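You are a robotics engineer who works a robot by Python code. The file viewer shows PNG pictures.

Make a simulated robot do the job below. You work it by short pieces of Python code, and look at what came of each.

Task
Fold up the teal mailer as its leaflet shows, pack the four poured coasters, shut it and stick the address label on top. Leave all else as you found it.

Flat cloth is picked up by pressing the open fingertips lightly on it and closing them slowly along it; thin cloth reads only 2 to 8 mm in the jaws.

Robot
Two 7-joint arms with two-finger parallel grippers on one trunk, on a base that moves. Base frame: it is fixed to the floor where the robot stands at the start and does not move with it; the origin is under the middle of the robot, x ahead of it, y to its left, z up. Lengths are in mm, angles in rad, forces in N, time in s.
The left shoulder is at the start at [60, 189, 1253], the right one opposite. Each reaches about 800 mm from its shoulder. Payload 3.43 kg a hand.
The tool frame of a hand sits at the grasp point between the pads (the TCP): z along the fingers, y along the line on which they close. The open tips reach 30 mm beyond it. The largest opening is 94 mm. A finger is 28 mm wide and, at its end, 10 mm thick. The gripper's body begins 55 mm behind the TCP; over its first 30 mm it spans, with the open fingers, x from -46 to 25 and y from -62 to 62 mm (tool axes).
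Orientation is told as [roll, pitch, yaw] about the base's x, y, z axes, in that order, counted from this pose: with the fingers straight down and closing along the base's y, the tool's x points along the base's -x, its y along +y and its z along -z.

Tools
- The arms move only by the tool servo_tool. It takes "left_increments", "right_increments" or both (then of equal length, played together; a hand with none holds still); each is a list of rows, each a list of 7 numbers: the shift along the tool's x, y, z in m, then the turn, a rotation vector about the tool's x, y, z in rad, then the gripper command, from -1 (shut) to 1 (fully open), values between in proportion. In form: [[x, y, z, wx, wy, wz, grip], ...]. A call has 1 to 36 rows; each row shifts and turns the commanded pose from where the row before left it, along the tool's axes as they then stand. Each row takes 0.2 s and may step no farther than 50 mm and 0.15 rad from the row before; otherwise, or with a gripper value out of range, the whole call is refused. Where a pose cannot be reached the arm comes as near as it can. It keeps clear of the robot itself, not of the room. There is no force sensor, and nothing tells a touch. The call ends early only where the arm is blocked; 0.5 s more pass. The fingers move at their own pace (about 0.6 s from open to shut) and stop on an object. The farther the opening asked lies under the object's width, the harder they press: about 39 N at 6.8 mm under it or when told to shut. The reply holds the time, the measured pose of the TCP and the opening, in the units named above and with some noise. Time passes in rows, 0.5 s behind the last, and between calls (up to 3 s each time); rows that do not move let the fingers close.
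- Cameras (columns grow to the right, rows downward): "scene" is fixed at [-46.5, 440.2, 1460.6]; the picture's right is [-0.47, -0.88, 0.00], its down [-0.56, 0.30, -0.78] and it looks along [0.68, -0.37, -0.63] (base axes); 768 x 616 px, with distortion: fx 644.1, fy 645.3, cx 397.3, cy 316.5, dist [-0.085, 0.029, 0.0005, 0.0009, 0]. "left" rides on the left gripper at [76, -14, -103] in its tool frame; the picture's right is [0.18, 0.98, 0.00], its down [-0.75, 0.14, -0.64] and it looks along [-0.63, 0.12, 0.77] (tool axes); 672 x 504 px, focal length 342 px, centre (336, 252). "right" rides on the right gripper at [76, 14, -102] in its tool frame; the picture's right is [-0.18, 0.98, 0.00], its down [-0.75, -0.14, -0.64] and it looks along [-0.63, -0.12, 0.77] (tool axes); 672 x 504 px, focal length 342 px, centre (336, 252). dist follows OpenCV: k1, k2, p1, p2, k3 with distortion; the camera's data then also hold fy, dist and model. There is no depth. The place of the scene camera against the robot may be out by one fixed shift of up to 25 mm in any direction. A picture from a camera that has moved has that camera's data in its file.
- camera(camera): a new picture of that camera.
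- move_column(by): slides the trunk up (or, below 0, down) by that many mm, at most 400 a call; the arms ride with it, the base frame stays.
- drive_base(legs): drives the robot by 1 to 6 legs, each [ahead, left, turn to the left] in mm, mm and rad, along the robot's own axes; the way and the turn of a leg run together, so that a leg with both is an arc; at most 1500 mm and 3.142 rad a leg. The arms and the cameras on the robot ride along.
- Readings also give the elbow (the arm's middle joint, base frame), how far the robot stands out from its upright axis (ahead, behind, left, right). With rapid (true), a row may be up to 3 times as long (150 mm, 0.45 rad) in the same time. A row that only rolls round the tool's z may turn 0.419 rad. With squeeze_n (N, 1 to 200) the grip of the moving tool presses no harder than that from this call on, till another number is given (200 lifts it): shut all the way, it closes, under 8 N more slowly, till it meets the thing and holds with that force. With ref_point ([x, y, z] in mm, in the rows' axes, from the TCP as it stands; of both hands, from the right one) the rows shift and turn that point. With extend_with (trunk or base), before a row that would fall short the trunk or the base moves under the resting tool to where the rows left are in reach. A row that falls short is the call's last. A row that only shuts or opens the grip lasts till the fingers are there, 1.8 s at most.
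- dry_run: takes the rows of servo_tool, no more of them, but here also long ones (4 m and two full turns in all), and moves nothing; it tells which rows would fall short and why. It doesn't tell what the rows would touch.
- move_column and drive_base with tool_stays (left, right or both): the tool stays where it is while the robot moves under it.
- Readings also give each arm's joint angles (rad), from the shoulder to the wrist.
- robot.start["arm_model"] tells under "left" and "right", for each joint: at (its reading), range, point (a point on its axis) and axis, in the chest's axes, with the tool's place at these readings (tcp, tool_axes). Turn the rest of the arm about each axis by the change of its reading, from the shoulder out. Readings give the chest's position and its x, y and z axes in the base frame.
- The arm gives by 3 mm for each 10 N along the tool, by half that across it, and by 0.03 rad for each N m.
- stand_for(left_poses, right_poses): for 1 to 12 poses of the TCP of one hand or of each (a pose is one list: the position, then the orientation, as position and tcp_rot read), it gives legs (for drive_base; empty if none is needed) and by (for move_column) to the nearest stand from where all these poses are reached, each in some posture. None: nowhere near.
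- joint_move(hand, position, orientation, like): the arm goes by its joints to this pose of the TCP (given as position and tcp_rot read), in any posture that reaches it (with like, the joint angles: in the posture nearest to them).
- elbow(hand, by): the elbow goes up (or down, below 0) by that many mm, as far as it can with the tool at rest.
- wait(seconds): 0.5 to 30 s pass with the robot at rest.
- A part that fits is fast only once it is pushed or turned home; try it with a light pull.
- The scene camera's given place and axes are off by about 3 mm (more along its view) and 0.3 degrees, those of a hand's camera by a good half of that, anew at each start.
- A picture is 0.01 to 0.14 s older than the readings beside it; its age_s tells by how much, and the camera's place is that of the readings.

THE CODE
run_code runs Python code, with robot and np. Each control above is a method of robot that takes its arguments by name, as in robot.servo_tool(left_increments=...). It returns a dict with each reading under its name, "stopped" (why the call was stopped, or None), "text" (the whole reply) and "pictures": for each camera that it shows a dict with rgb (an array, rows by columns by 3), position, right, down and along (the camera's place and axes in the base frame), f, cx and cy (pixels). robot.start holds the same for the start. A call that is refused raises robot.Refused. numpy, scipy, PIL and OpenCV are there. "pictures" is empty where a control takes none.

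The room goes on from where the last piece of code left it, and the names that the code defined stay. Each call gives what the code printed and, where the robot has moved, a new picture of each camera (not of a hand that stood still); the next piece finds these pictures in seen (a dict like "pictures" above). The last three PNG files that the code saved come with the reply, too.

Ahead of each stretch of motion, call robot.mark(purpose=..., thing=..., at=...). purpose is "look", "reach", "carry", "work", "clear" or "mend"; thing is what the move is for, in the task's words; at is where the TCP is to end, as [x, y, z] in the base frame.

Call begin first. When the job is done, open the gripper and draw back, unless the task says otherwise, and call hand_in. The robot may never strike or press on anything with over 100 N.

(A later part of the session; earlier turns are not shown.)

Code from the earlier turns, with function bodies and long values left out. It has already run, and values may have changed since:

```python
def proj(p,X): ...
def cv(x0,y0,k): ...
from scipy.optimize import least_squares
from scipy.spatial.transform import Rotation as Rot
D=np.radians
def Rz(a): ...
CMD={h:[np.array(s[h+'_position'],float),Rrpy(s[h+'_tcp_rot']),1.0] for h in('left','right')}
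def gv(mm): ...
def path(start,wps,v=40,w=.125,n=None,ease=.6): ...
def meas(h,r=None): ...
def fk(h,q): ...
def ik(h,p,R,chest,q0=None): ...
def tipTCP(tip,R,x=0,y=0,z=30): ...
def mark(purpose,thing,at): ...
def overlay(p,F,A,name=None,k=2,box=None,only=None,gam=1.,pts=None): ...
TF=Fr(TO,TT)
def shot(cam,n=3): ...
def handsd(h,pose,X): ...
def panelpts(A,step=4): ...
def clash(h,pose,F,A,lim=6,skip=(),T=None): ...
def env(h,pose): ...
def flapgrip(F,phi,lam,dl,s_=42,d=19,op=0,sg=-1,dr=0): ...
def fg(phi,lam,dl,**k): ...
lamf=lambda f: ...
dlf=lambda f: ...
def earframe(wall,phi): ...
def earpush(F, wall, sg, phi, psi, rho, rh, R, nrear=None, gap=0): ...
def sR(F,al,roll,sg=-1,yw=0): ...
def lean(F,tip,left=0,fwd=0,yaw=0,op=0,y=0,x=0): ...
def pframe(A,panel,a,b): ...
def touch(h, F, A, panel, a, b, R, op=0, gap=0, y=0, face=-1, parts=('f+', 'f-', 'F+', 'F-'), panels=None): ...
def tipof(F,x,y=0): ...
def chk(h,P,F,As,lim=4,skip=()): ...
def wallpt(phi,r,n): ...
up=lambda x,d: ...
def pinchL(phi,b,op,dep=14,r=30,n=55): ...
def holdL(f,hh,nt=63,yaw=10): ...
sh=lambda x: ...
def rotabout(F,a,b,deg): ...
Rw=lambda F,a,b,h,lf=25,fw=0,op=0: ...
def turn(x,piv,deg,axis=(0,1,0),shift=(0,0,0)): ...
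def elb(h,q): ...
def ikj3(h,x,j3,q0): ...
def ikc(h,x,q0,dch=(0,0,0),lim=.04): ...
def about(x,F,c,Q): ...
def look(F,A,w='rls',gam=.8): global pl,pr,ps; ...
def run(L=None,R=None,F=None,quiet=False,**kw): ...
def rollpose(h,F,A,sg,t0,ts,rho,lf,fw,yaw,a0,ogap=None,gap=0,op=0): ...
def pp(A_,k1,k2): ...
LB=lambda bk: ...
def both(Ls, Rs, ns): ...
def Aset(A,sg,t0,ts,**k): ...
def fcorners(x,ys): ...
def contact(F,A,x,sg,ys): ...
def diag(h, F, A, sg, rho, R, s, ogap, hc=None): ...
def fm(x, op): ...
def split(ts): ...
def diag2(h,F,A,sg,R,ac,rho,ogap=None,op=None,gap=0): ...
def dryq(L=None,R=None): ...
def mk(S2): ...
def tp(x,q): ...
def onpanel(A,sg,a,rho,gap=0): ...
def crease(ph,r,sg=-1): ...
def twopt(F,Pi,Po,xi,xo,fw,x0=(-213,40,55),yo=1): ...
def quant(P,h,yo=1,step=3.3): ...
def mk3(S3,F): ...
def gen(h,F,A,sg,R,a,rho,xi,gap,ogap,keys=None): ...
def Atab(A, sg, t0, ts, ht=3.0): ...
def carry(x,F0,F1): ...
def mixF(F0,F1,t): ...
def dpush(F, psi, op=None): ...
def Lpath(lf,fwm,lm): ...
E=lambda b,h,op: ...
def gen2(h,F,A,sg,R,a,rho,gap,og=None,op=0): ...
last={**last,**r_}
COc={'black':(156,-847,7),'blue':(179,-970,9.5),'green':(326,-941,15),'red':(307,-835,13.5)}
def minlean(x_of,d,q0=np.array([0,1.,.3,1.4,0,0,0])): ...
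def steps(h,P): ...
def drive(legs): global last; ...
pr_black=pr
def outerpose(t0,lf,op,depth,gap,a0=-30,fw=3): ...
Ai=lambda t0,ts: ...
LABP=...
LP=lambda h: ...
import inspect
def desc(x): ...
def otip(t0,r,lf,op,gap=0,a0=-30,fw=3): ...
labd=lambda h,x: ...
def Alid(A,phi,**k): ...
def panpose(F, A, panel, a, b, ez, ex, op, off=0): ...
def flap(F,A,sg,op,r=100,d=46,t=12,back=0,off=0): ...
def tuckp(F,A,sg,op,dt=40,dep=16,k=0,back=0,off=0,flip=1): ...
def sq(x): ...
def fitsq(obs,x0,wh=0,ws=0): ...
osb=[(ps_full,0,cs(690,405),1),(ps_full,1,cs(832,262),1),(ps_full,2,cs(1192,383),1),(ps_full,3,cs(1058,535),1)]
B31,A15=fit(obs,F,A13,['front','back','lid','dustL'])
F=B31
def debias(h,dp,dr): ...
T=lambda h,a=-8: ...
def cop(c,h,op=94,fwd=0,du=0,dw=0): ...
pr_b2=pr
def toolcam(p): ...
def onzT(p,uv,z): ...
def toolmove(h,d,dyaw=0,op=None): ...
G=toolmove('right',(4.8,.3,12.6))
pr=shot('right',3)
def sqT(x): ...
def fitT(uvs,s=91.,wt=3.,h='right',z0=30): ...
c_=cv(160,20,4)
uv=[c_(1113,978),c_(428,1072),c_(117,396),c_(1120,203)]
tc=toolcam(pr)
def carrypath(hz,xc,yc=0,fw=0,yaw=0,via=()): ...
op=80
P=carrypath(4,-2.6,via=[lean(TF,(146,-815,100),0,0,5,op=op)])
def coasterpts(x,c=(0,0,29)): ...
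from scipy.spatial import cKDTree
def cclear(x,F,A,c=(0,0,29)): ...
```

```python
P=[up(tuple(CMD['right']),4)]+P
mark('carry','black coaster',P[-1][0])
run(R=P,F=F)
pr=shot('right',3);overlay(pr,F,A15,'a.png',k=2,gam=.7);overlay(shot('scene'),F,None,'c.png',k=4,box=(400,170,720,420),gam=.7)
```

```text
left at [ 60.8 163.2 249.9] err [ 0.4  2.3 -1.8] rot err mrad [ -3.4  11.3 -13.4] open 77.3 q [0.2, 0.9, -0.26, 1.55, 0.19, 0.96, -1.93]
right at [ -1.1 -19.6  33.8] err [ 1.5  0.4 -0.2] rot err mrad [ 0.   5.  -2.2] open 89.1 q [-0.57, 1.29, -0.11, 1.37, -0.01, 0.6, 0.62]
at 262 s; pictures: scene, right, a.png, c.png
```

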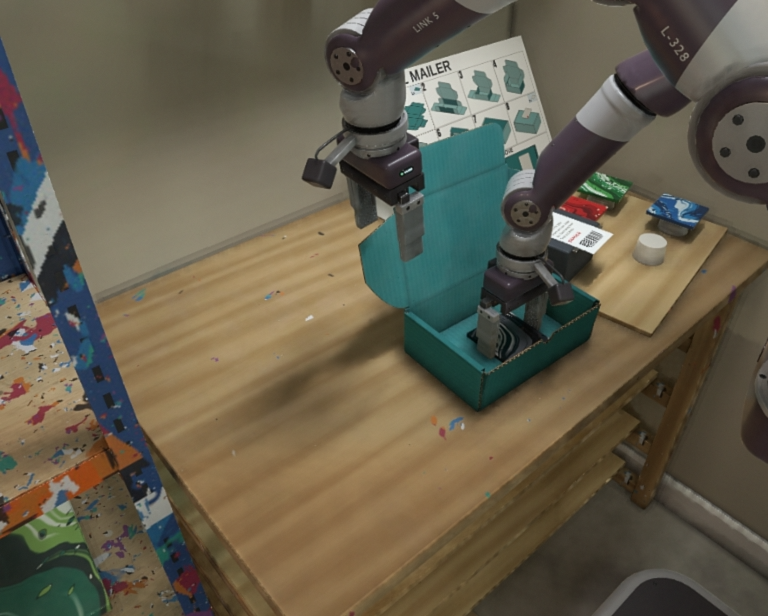

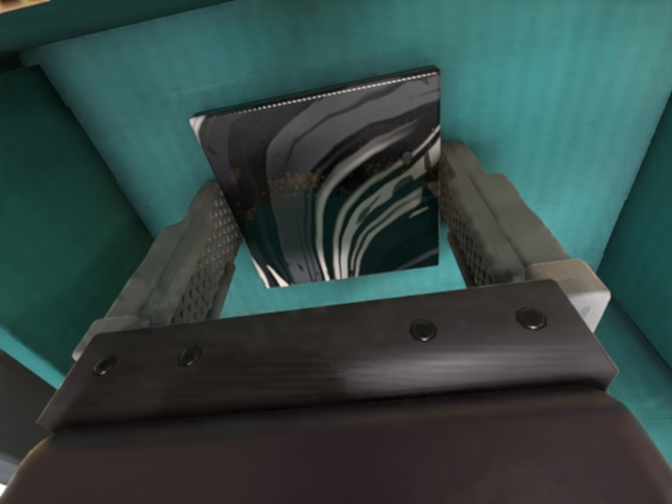

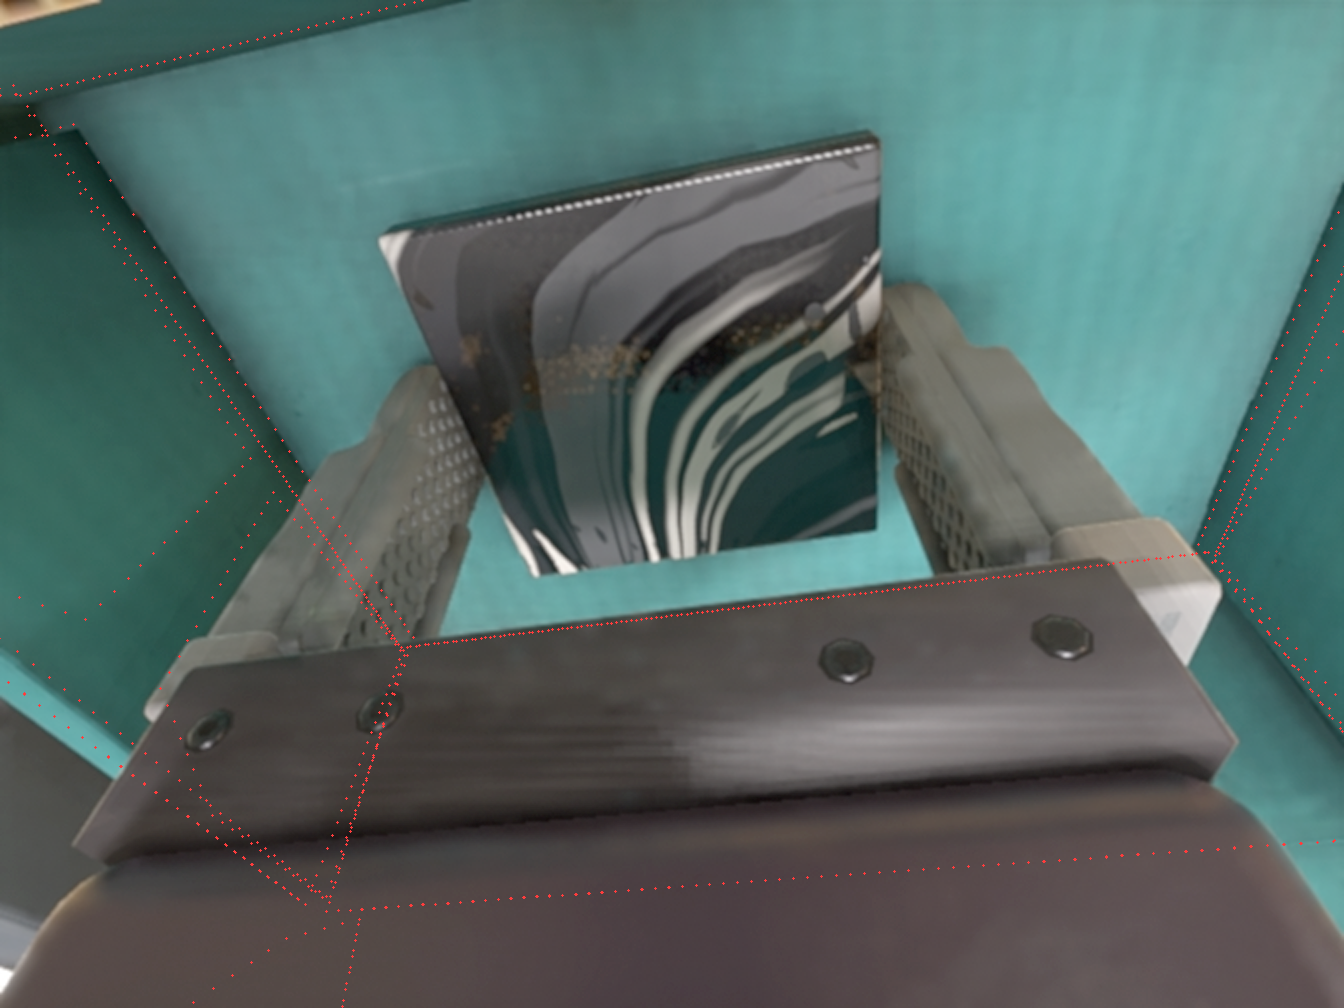

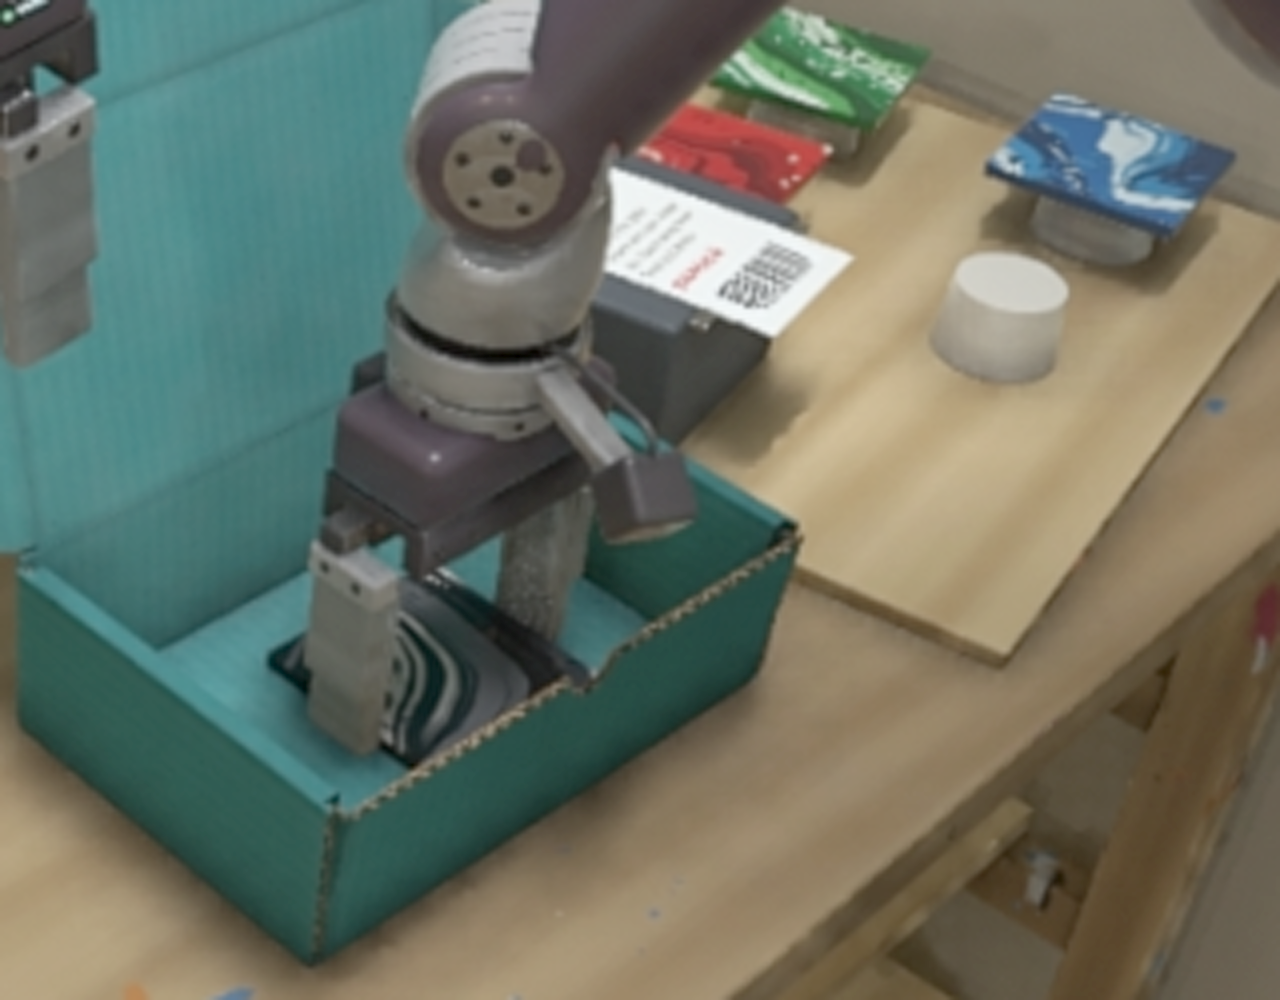

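```python
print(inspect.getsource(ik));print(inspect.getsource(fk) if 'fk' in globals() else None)
print(TF.inv(np.array(last['right_elbow'])),TF.inv(np.array(last['chest position'])))
overlay(pr_b2,F,None,'b.png',k=5,box=(0,100,220,320),gam=.7)
xl=fitsq(osb+[(pr_black,3,cv(0,90,5)(712,114),1),(pr_black,1,cv(0,90,5)(503,953),1)],[179,-970,48,9.5,91],ws=100)
```

```text
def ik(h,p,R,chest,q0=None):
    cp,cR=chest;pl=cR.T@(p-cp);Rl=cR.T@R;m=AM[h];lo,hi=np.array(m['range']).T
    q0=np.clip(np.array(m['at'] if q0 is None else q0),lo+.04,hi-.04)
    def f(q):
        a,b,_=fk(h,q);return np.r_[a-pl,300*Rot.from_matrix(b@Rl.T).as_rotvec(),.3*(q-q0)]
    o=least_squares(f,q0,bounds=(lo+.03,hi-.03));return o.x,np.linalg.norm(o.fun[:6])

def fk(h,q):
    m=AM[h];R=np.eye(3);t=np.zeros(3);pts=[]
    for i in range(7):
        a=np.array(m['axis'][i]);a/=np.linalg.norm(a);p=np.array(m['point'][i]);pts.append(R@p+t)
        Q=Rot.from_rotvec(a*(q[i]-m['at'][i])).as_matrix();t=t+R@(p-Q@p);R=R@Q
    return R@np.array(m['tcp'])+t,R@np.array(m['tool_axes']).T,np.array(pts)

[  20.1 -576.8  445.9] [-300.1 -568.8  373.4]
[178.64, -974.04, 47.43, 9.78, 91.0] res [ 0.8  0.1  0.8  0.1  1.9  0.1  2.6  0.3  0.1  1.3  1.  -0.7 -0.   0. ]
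at 262 s; pictures: b.png
```

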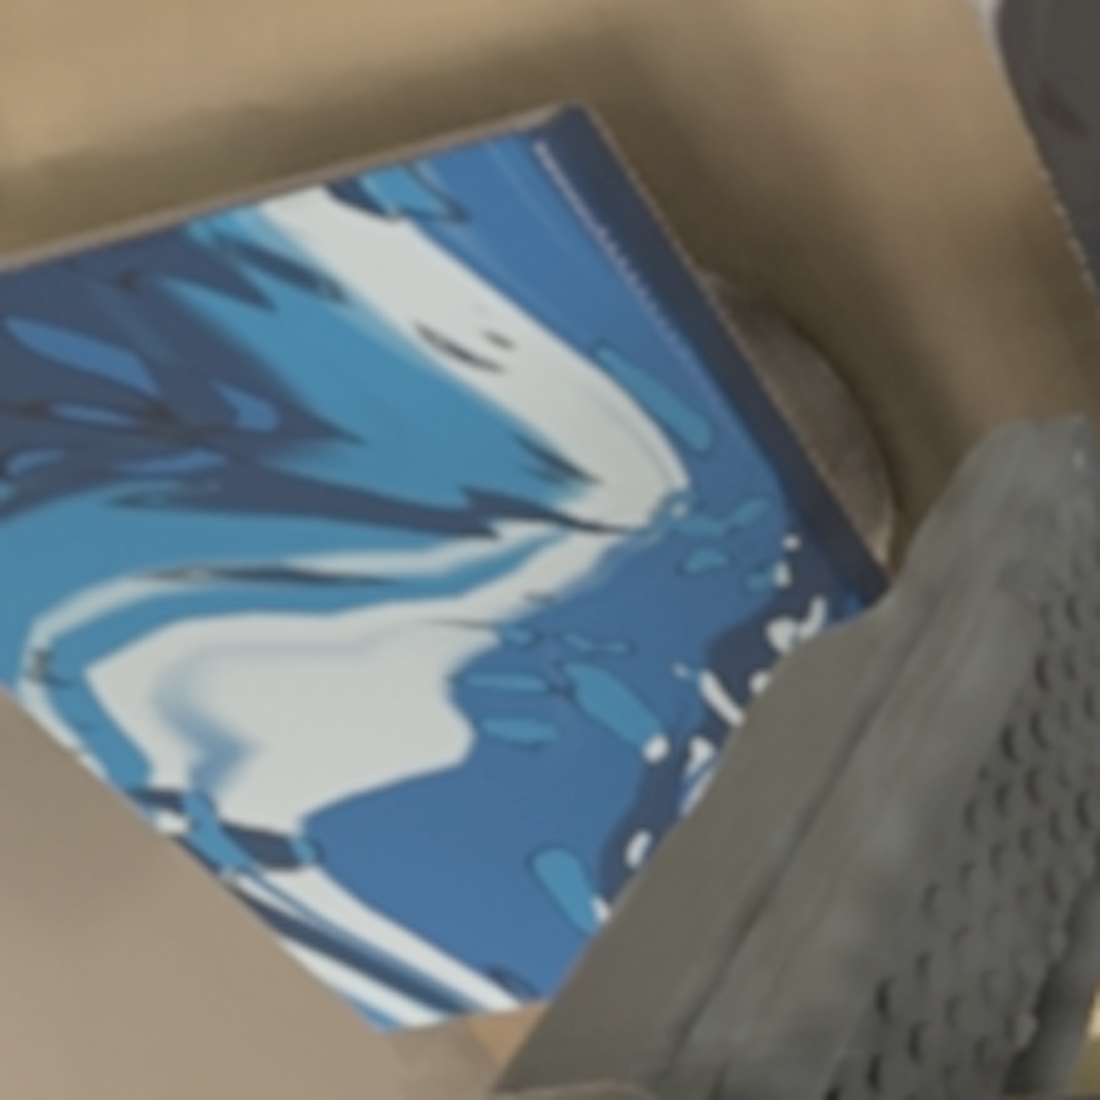

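```python
def cop(c,h,op=94,fwd=0,du=0):
    u,w,t=c;R=TF.R@Rz(D(t))@TF.R.T@TF.rot(0,fwd,0)
    return (tipTCP(TF.p(u+du*np.cos(D(t)),w+du*np.sin(D(t)),h),R),R,gv(op))
def gopath(c,via,fwd=0,hh=58):
    p,R,g=CMD['right'];S=(p,R,1.);t=F.inv(p+R@[0,0,30])
    W=[(p+[0,0,25],R,1.),lean(F,(t[0]-3,-30,90),0,0,0,op=94),lean(F,(-12,-110,108),0,0,1,op=94)]+via+[cop(c,hh+22,fwd=fwd),cop(c,hh,fwd=fwd)]
    return [S,(p+[0,0,3],R,1.)]+path((p+[0,0,3],R,1.),W,v=40)
COc['blue']=(178,-973.5,9.7)
P=gopath(COc['blue'],[lean(TF,(152,-700,110),0,0,2,op=94),lean(TF,(168,-910,104),0,0,8,op=94)])
for x in P: print(tipof(TF,x),clash('right',x,F,A15,lim=10),labd('right',x),env('right',x))
print(steps('right',P),dryq(R=P))
assert steps('right',P)[0]<50 and min(labd('right',x) for x in P)>12
mark('clear','black coaster',P[4][0]);run(R=P[:2],quiet=True) if False else None
mark('reach','blue coaster',P[-1][0])
run(R=P,F=TF)
pr=shot('right',4);overlay(pr,F,None,'a.png',k=4,box=(160,20,500,290),gam=.7)
```

```text
[ 172. -492.    4.] [('f+', 'floor', 3), ('f-', 'floor', 3)] 113 (4, 76, 455)
[ 172. -492.    7.] [('f+', 'floor', 6), ('f-', 'floor', 6)] 114 (7, 76, 455)
[ 172. -492.   23.] [] 117 (23, 79, 455)
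[ 171. -494.   60.] [] 116 (59, 78, 457)
[ 168. -504.   92.] [] 112 (92, 75, 467)
[ 163. -540.  104.] [] 80 (103, 49, 504)
[ 158. -586.  108.] [] 44 (108, 40, 550)
[ 155. -626.  109.] [] 30 (109, 29, 590)
[ 153. -667.  110.] [] 32 (109, 30, 630)
[ 152. -708.  110.] [] 34 (109, 30, 670)
[ 153. -749.  110.] [] 32 (109, 29, 710)
[ 155. -790.  109.] [] 33 (109, 29, 750)
[ 159. -831.  108.] [] 38 (107, 28, 790)
[ 163. -872.  106.] [] 66 (106, 51, 830)
[ 168. -911.  104.] [] 102 (103, 86, 868)
[ 175. -958.   93.] [] 146 (93, 130, 914)
[ 178. -973.   76.] [] 158 (75, 142, 929)
[ 178. -973.   58.] [] 156 (58, 140, 929)
(np.float64(48.7), np.float64(0.021)) OK
left at [ 243.5 -311.1  249.8] err [ 0.6  2.5 -1.9] rot err mrad [ -2.9  11.4 -13.4] open 77.3 q [0.21, 0.9, -0.26, 1.55, 0.2, 0.96, -1.94]
right at [ 177.8 -971.4   90. ] err [-0.2  2.1  2. ] rot err mrad [-1.   5.9 -6.7] open 93.9 q [0.47, 1.04, -0.0, 1.51, -0.02, 0.59, -0.62]
at 266 s; pictures: scene, right, a.png
```

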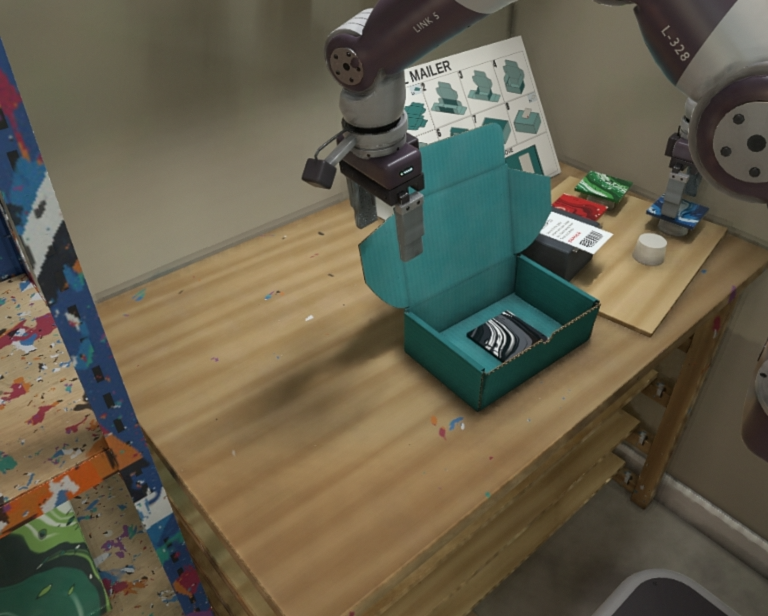

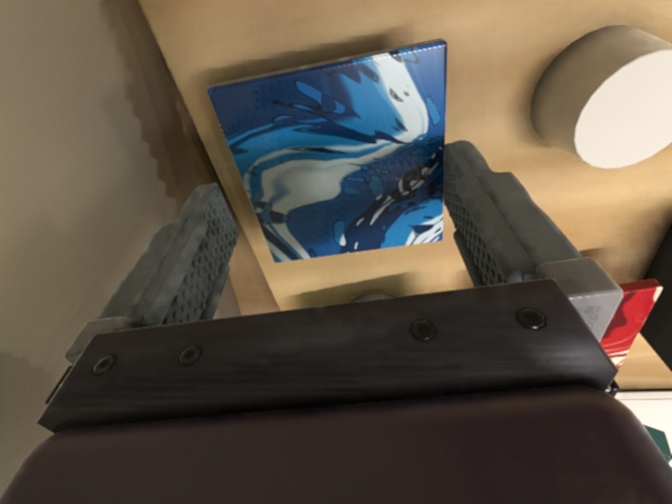

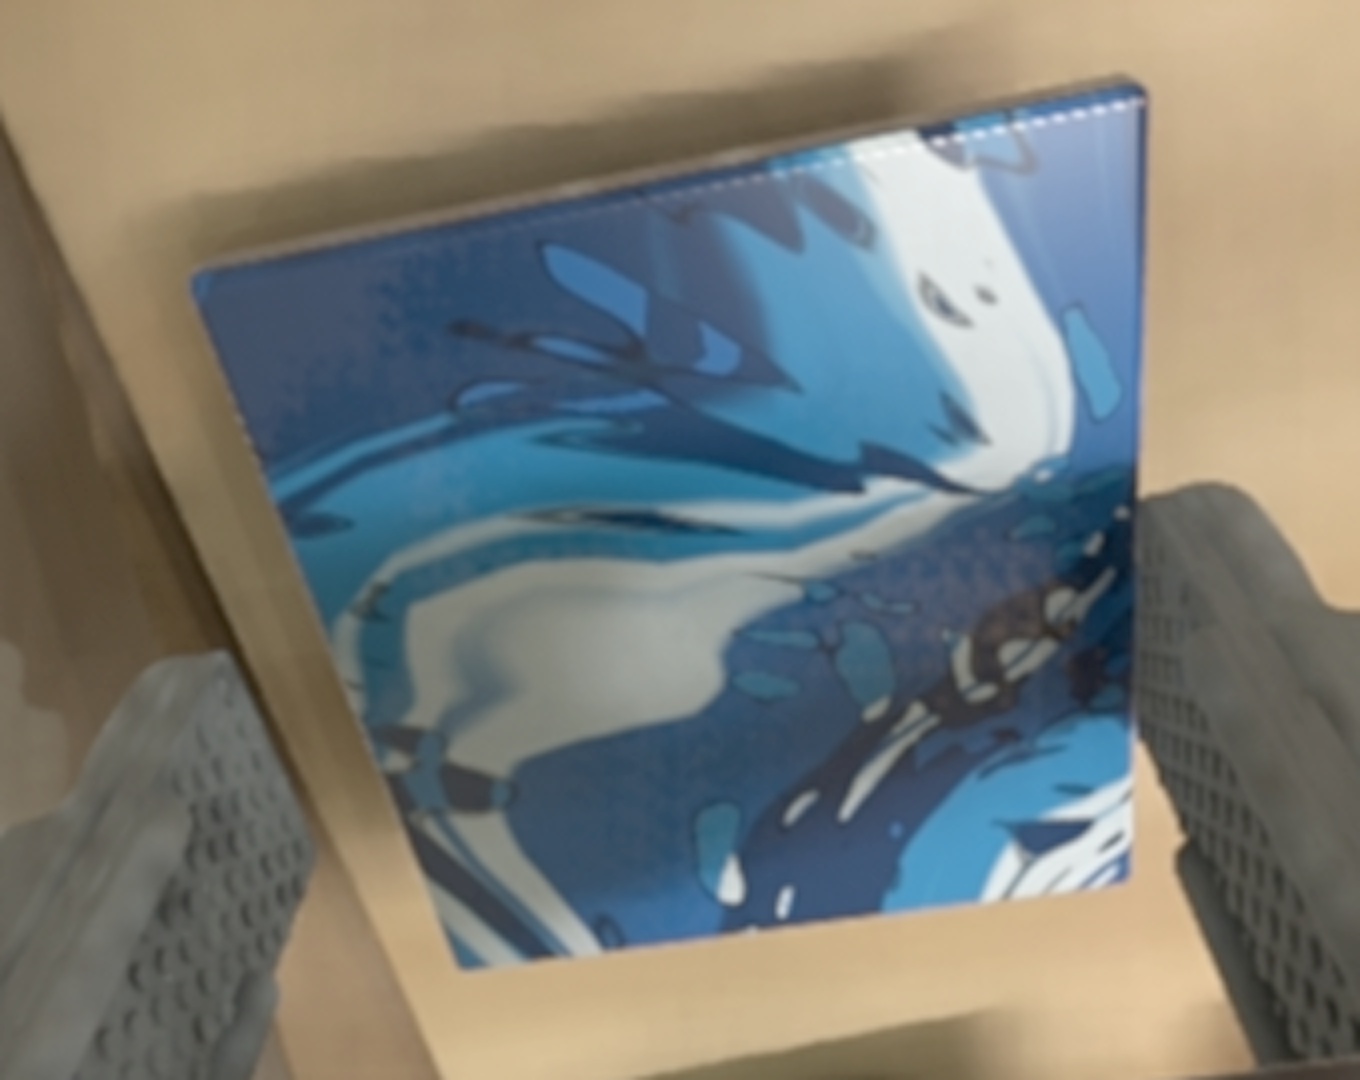

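```python
c_=cv(160,20,4);pr_blue=pr
x=fitT([c_(1131,880),c_(459,969),c_(189,275),c_(1149,91)],91)
print(TF.inv(meas('right')[0]+meas('right')[1]@x[:3]))
```

```text
x y z yaw size tx ty [3.14, 4.28, 38.64, 0.33, 91.0, -0.02, 0.01] res [-0.9  0.3  0.1  0.   0.3  0.4  0.3 -0.6]
[ 173.8 -967.8   51.4]
at 266 s; pictures: none, as the robot has not moved
```

```python
def grab(x,name,zt=24.5):
    d=np.array([x[0]+1.5,x[1]+.8,x[2]-zt]);gap=x[2]-30
    G=toolmove('right',d,x[3]+.2)
    P=[toolmove('right',(d[0]*.6,d[1]*.7,gap*.2),x[3]*.6),toolmove('right',(d[0],d[1],gap*.5),x[3]+.2),toolmove('right',(d[0],d[1],gap),x[3]+.2),G,(G[0],G[1],gv(80))]
    mark('reach',name,G[0]);run(R=P,F=TF,squeeze_n=20)
    global pr;pr=shot('right',3);overlay(pr,F,None,'a.png',k=4,box=(160,20,500,300),gam=.7)
grab(x,'blue coaster')
```

```text
left at [ 243.5 -311.1  249.8] err [ 0.6  2.5 -1.9] rot err mrad [ -2.9  11.4 -13.4] open 77.3 q [0.21, 0.9, -0.26, 1.54, 0.2, 0.96, -1.94]
right at [ 172.5 -969.5   75.3] err [-0.1 -0.2  1.4] rot err mrad [-3.5 -3.6 -4.5] open 89.4 q [0.47, 1.05, 0.02, 1.53, -0.02, 0.53, -0.61]
at 268 s; pictures: scene, right, a.png
```

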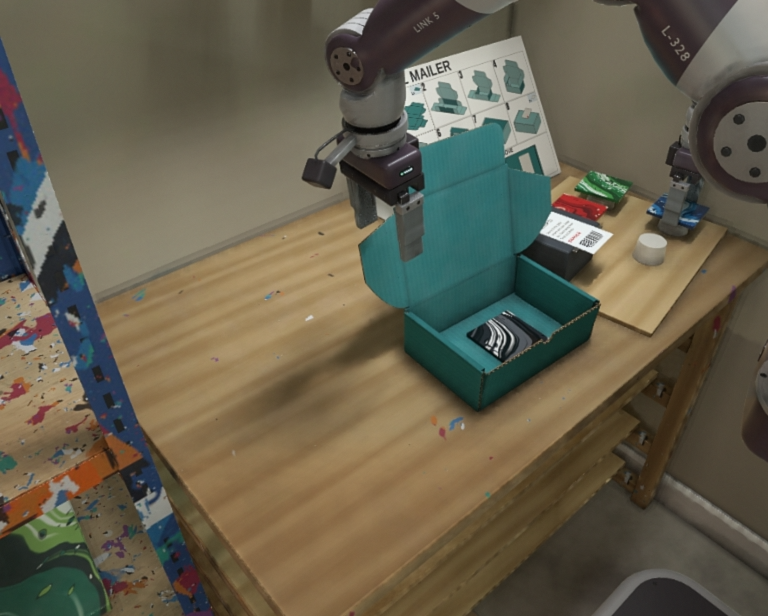

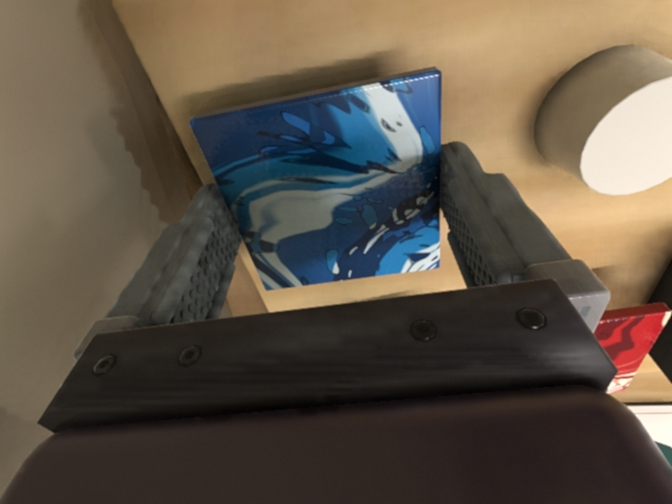

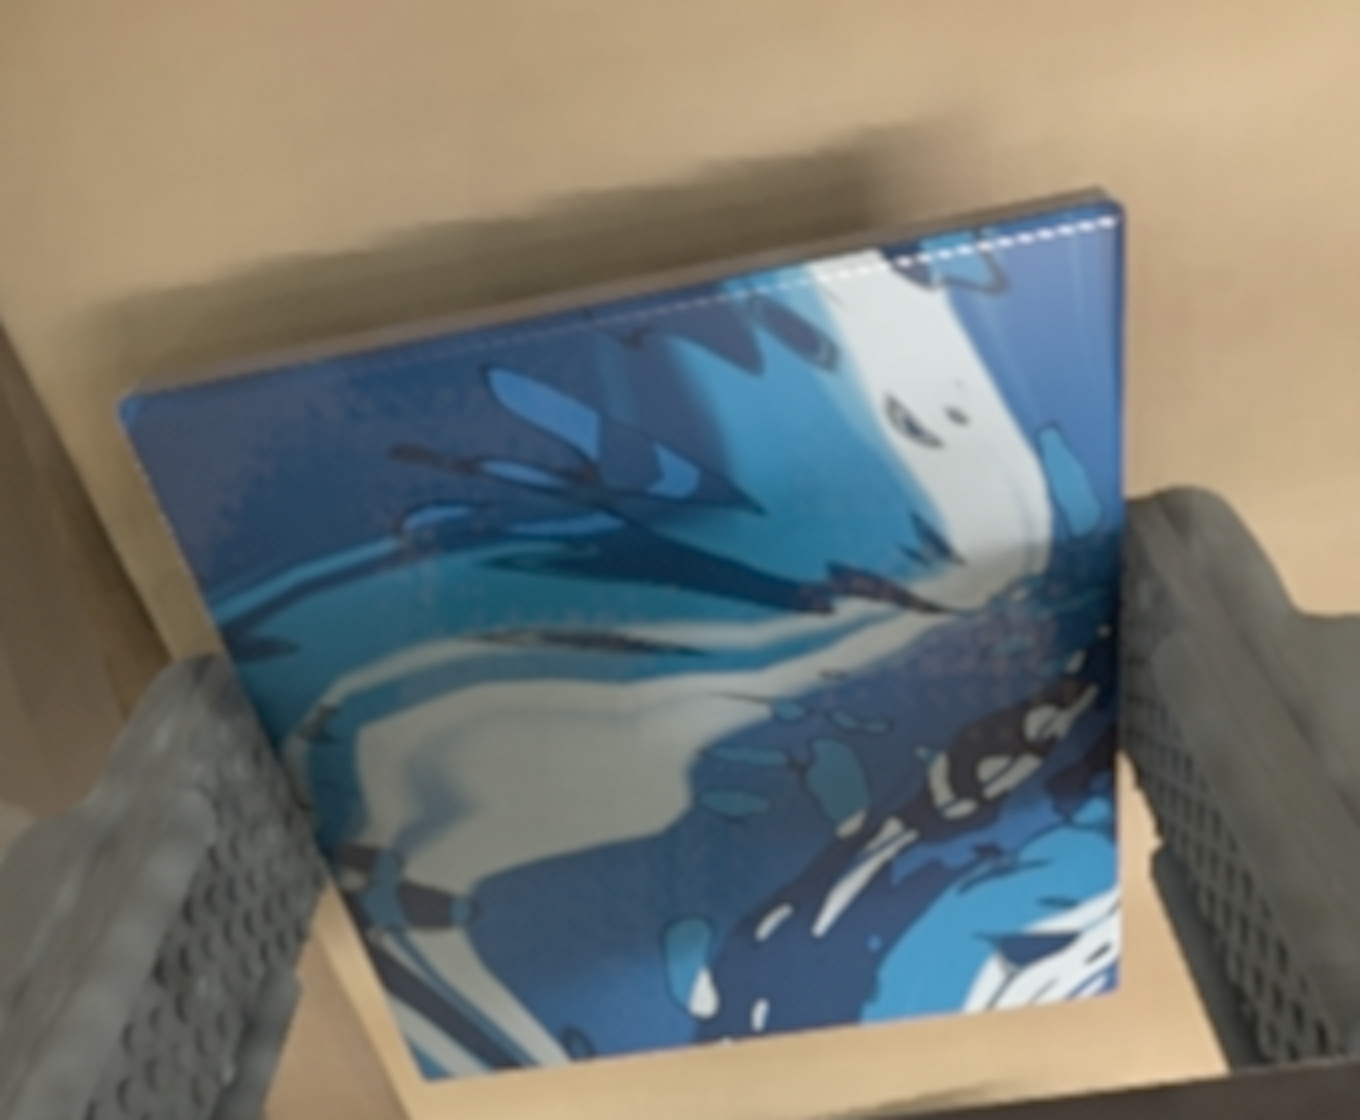

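```python
x=fitT([c_(1119,990),c_(425,1082),c_(116,404),c_(1125,209)],91)
op=80
P=carrypath(4+6.8+(x[2]-25.6),x[0],via=[lean(TF,(168,-935,96),0,0,8,op=op),lean(TF,(150,-800,110),0,0,4,op=op)])
P=[up(tuple(CMD['right']),4)]+P
for y in P: print(tipof(F,y),clash('right',(y[0],y[1],1.),F,A15,lim=10),cclear(y,F,A15),env('right',y))
d=dryq(R=P);print(steps('right',P),d)
assert d=='OK' and min(cclear(y,F,A15)[1] for y in P)>15
mark('carry','blue coaster',P[-1][0])
run(R=P,F=F)
pr=shot('right',3);overlay(pr,F,None,'a.png',k=4,box=(160,20,500,300),gam=.7);overlay(shot('scene'),F,None,'c.png',k=4,box=(400,170,720,420),gam=.7)
```

```text
x y z yaw size tx ty [-2.83, -0.7, 23.97, -0.2, 91.0, 0.02, 0.04] res [-0.5  0.5  0.  -0.1  0.2  0.3  0.1 -0.5]
[  18. -497.   48.] [] ('label', 167) (47, 142, 930)
[  18. -497.   59.] [] ('label', 165) (59, 142, 930)
[  16. -484.   85.] [] ('label', 152) (84, 133, 917)
[  10. -450.   99.] [] ('label', 120) (98, 102, 884)
[   3. -415.  104.] [] ('label', 86) (104, 70, 850)
[  -5. -377.  108.] [] ('label', 52) (107, 38, 813)
[ -10. -338.  110.] [] ('label', 29) (109, 29, 775)
[ -14. -301.  111.] [] ('label', 29) (110, 30, 739)
[ -15. -264.  111.] [] ('label', 30) (111, 31, 702)
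[ -16. -226.  112.] [] ('label', 30) (111, 32, 665)
[ -16. -189.  112.] [] ('dustR', 28) (111, 31, 628)
[ -16. -149.  112.] [] ('dustR', 27) (111, 31, 589)
[ -15. -110.  111.] [] ('dustR', 26) (110, 44, 551)
[-12. -74. 109.] [] ('dustR', 28) (108, 54, 515)
[ -7. -40. 100.] [] ('rollR', 33) (99, 75, 481)
[ -3. -20.  69.] [] ('front', 33) (68, 88, 460)
[ -3. -20.  40.] [] ('front', 30) (39, 86, 460)
[ -3. -20.  23.] [] ('front', 28) (23, 86, 460)
[ -3. -20.  13.] [] ('front', 28) (13, 84, 460)
[ -3. -20.   9.] [('f+', 'floor', 8), ('f-', 'floor', 8)] ('front', 27) (9, 83, 460)
(np.float64(39.3), np.float64(0.024)) OK
left at [ 61.  163.3 250.1] err [ 0.6  2.4 -1.6] rot err mrad [ -3.4  10.3 -11.3] open 77.3 q [0.2, 0.9, -0.26, 1.54, 0.19, 0.96, -1.93]
right at [ -3.6 -18.8  40.4] err [-0.8  1.2  1.2] rot err mrad [ 3.   1.  -1.2] open 89.3 q [-0.57, 1.19, 0.06, 1.29, -0.01, 0.6, 0.62]
at 272 s; pictures: scene, right, a.png, c.png
```

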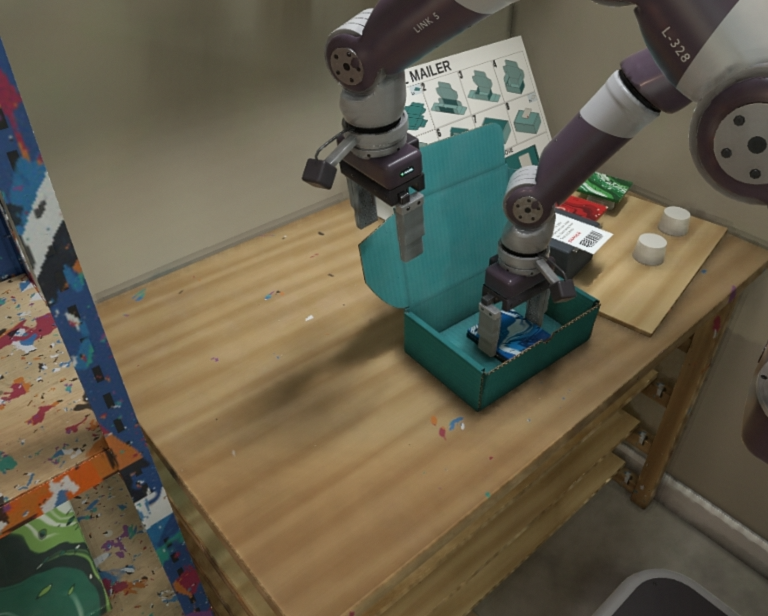

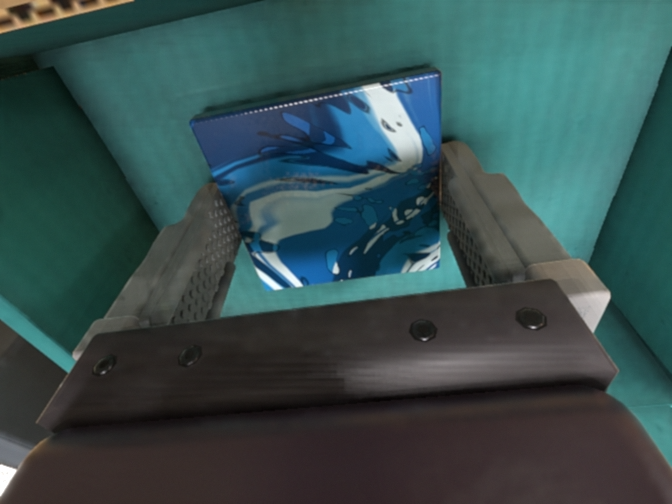

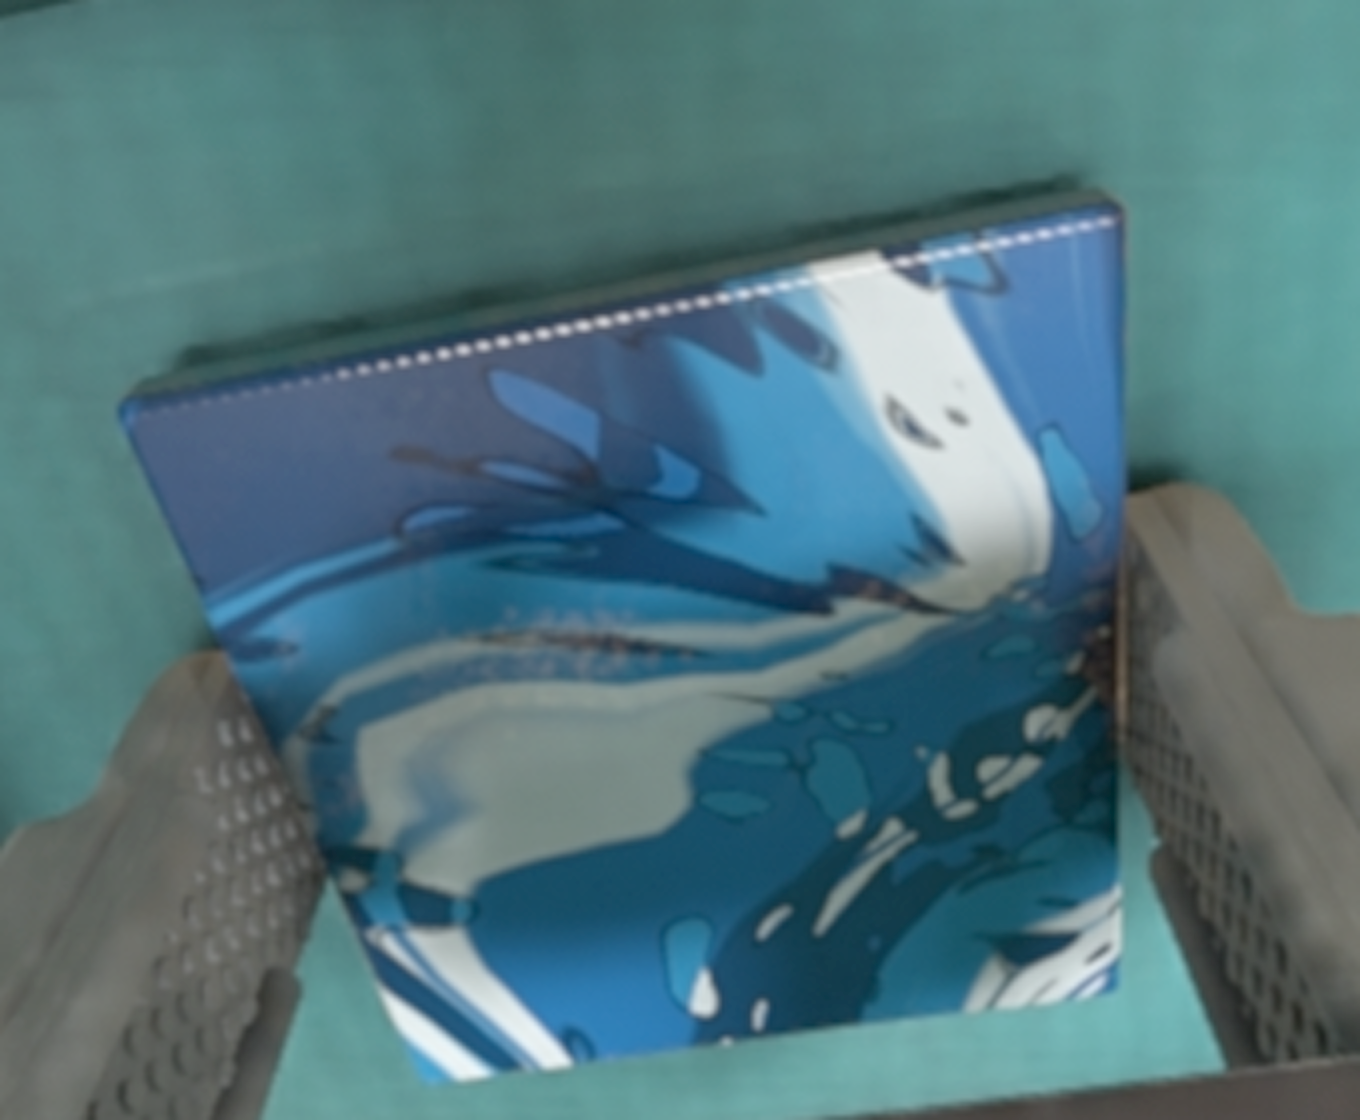

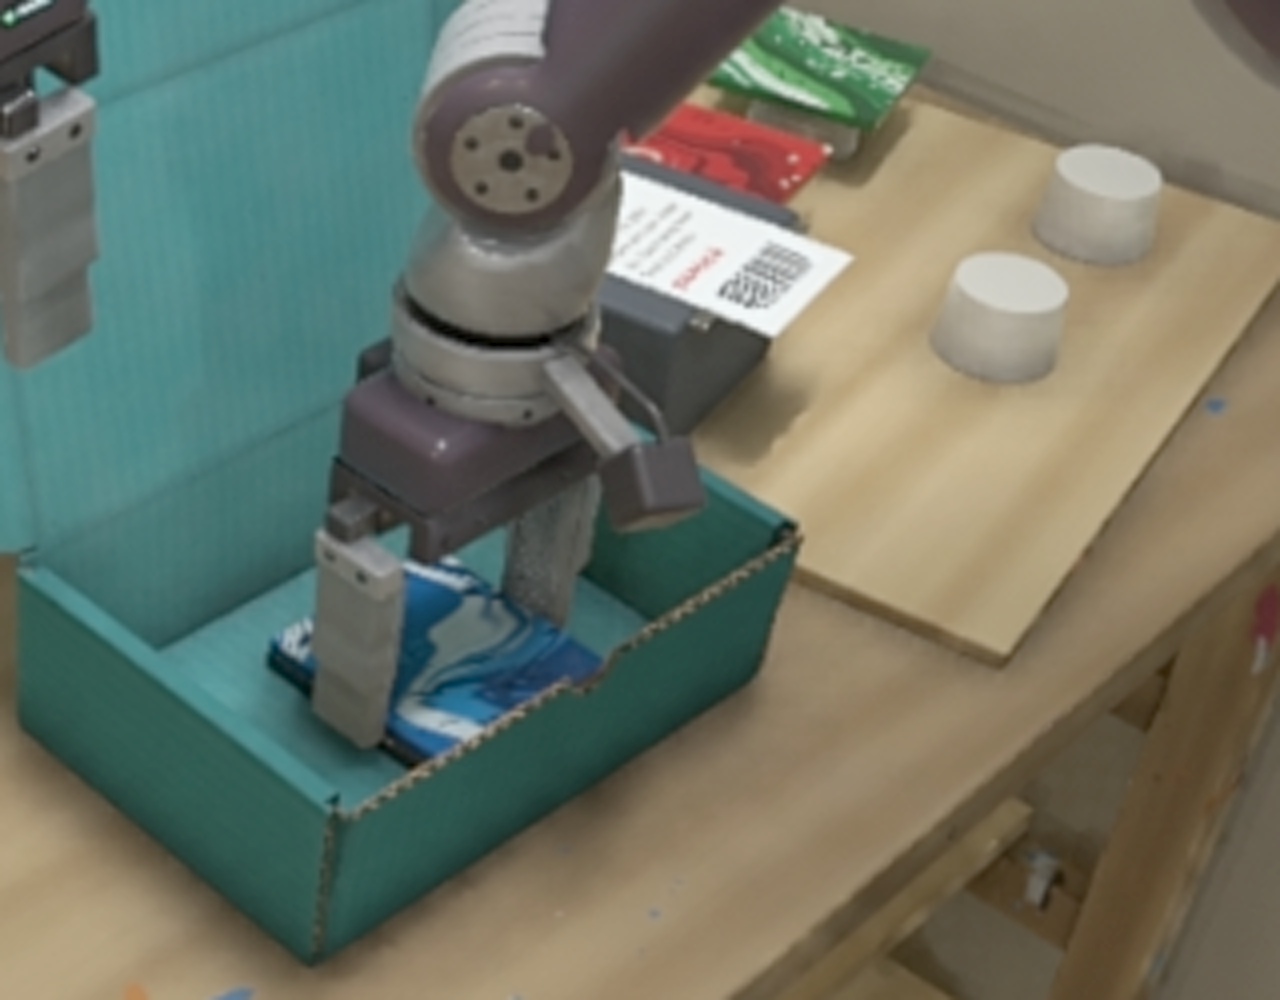

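```python
for nm,c in(('red',COc['red']),('green',COc['green'])):
    for fw in(0,3,5,8,10,12):
        Pq=[up(tuple(CMD['right']),100),lean(TF,(160,-760,112),0,0,4,op=94),cop(c,105,fwd=fw,du=-25),cop(c,80,fwd=fw),cop(c,42,fwd=fw)]
        print(nm,fw,dryq(R=Pq),'| dz+80:',[round(ikc('right',y,np.array([.3,1.1,0,1.3,0,.7,-.3]),(0,0,80))[1],1) for y in Pq[2:]])
```

```text
red 0 OK | dz+80: [np.float64(0.0), np.float64(1.3), np.float64(3.0)]
red 3 OK | dz+80: [np.float64(0.0), np.float64(0.0), np.float64(0.0)]
red 5 OK | dz+80: [np.float64(0.0), np.float64(0.0), np.float64(0.0)]
red 8 OK | dz+80: [np.float64(0.0), np.float64(0.0), np.float64(0.0)]
red 10 OK | dz+80: [np.float64(0.0), np.float64(0.0), np.float64(0.0)]
red 12 OK | dz+80: [np.float64(0.0), np.float64(0.0), np.float64(0.0)]
green 0 right hand would fall short: row 3, 4, 5 (row 3: joint 6 at its end (1 is at the shoulder); short by 37.0 mm and 0.035 rad; no clear posture reaches t | dz+80: [np.float64(16.5), np.float64(30.8), np.float64(34.0)]
green 3 right hand would fall short: row 3, 4, 5 (row 3: joint 6 at its end (1 is at the shoulder); short by 16.0 mm and 0.017 rad; no clear posture reaches t | dz+80: [np.float64(6.1), np.float64(20.7), np.float64(24.4)]
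green 5 right hand would fall short: row 4, 5 (row 4: joint 6 at its end (1 is at the shoulder); short by 35.0 mm and 0.0 rad; no clear posture reaches the la | dz+80: [np.float64(0.0), np.float64(14.1), np.float64(18.2)]
green 8 OK | dz+80: [np.float64(0.0), np.float64(4.5), np.float64(9.4)]
green 10 OK | dz+80: [np.float64(0.0), np.float64(0.0), np.float64(3.7)]
green 12 OK | dz+80: [np.float64(0.0), np.float64(0.0), np.float64(0.0)]
at 272 s; pictures: scene
```

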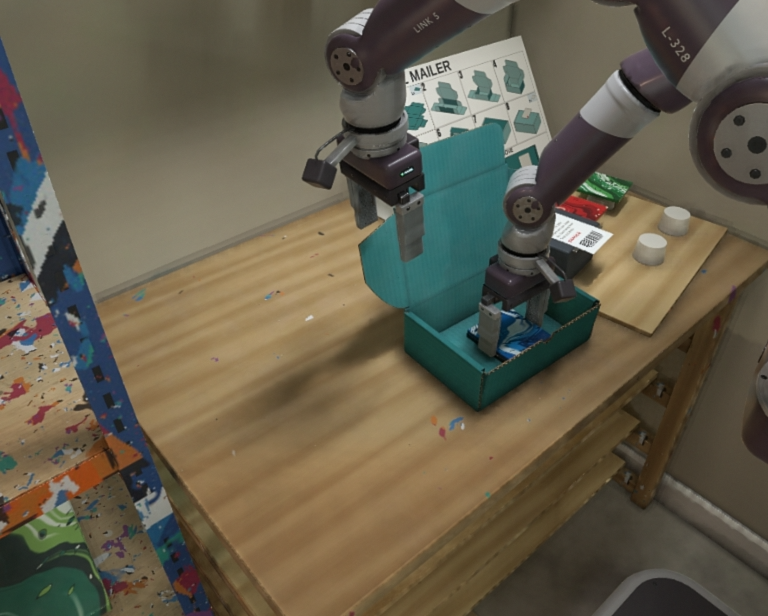

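```python
COc['red']=(304,-834,13.5)
P=gopath(COc['red'],[lean(TF,(158,-680,112),0,0,2,op=94),lean(TF,(205,-810,112),0,2,9,op=94),cop(COc['red'],104,fwd=4,du=-22)],fwd=4,hh=60)
for y in P: print(tipof(TF,y),clash('right',y,F,A15,lim=12),labd('right',y),env('right',y))
d=dryq(R=P);print(steps('right',P),d)
assert d=='OK' and steps('right',P)[0]<50 and min(labd('right',y) for y in P)>12 and min(env('right',y)[1] for y in P)>6
mark('reach','red coaster',P[-1][0])
run(R=P,F=TF)
pr=shot('right',4);overlay(pr,F,None,'a.png',k=3.5,box=(130,10,510,290),gam=.7)
```

```text
[ 172. -492.    9.] [('f+', 'floor', 8), ('f-', 'floor', 8)] 114 (9, 76, 455)
[ 172. -492.   12.] [('f+', 'floor', 11), ('f-', 'floor', 11)] 114 (12, 77, 455)
[ 172. -492.   28.] [] 117 (28, 79, 455)
[ 171. -494.   63.] [] 116 (63, 78, 457)
[ 168. -505.   93.] [] 110 (93, 73, 469)
[ 163. -543.  104.] [] 78 (103, 47, 507)
[ 158. -587.  108.] [] 43 (108, 39, 551)
[ 156. -627.  111.] [] 31 (110, 30, 590)
[ 157. -667.  112.] [] 33 (111, 32, 629)
[ 162. -708.  112.] [] 33 (111, 32, 668)
[ 171. -752.  112.] [] 33 (111, 32, 711)
[ 187. -791.  112.] [] 32 (111, 32, 747)
[ 211. -813.  112.] [] 32 (111, 31, 767)
[ 250. -829.  109.] [] 55 (108, 29, 782)
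[ 287. -839.  102.] [] 86 (101, 25, 792)
[ 304. -834.   77.] [] 95 (75, 5, 787)
[ 304. -834.   60.] [] 92 (59, 5, 787)
(np.float64(45.5), np.float64(0.042)) OK
Traceback (most recent call last):
  File "code222", line 5, in <module>
    assert d=='OK' and steps('right',P)[0]<50 and min(labd('right',y) for y in P)>12 and min(env('right',y)[1] for y in P)>6
           ^^^^^^^^^^^^^^^^^^^^^^^^^^^^^^^^^^^^^^^^^^^^^^^^^^^^^^^^^^^^^^^^^^^^^^^^^^^^^^^^^^^^^^^^^^^^^^^^^^^^^^^^^^^^^^^^^
AssertionError
at 272 s; pictures: scene
```

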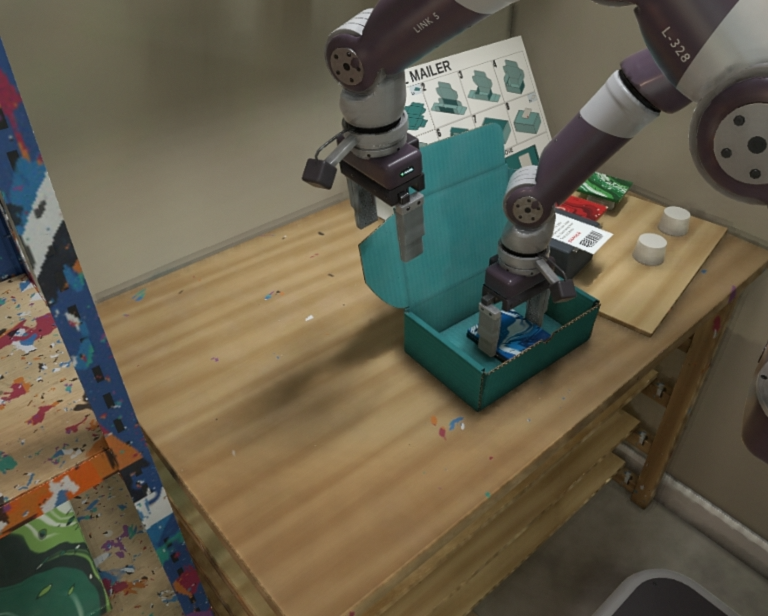

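```python
DISP=TF.p(np.array([np.r_[np.array([199,-651])+i*np.array([105,19])+j*np.array([21,-115]),z] for i in np.linspace(0,1,15) for j in np.linspace(0,1,15) for z in(10,30,50,65,80)]))
dispd=lambda h,x:int(min(d.min() for d in handsd(h,x,DISP).values()))
print([dispd('right',y) for y in P]);assert min(dispd('right',y) for y in P)>12
mark('reach','red coaster',P[-1][0])
run(R=P,F=TF)
pr=shot('right',4);overlay(pr,F,None,'a.png',k=3.5,box=(130,10,510,290),gam=.7)
```

```text
[94, 94, 97, 96, 91, 60, 40, 44, 49, 41, 41, 37, 32, 30, 35, 24, 22]
left at [ 241.4 -311.2  250.3] err [-1.5  2.3 -1.4] rot err mrad [ -2.9  10.4 -11.3] open 77.3 q [0.21, 0.9, -0.26, 1.55, 0.2, 0.96, -1.94]
right at [ 300.8 -834.7   88.1] err [-1.2 -0.2 -1.8] rot err mrad [-0.4  5.9 -3. ] open 94.2 q [0.15, 1.21, 0.02, 1.08, 0.02, 0.78, -0.4]
at 276 s; pictures: scene, right, a.png
```

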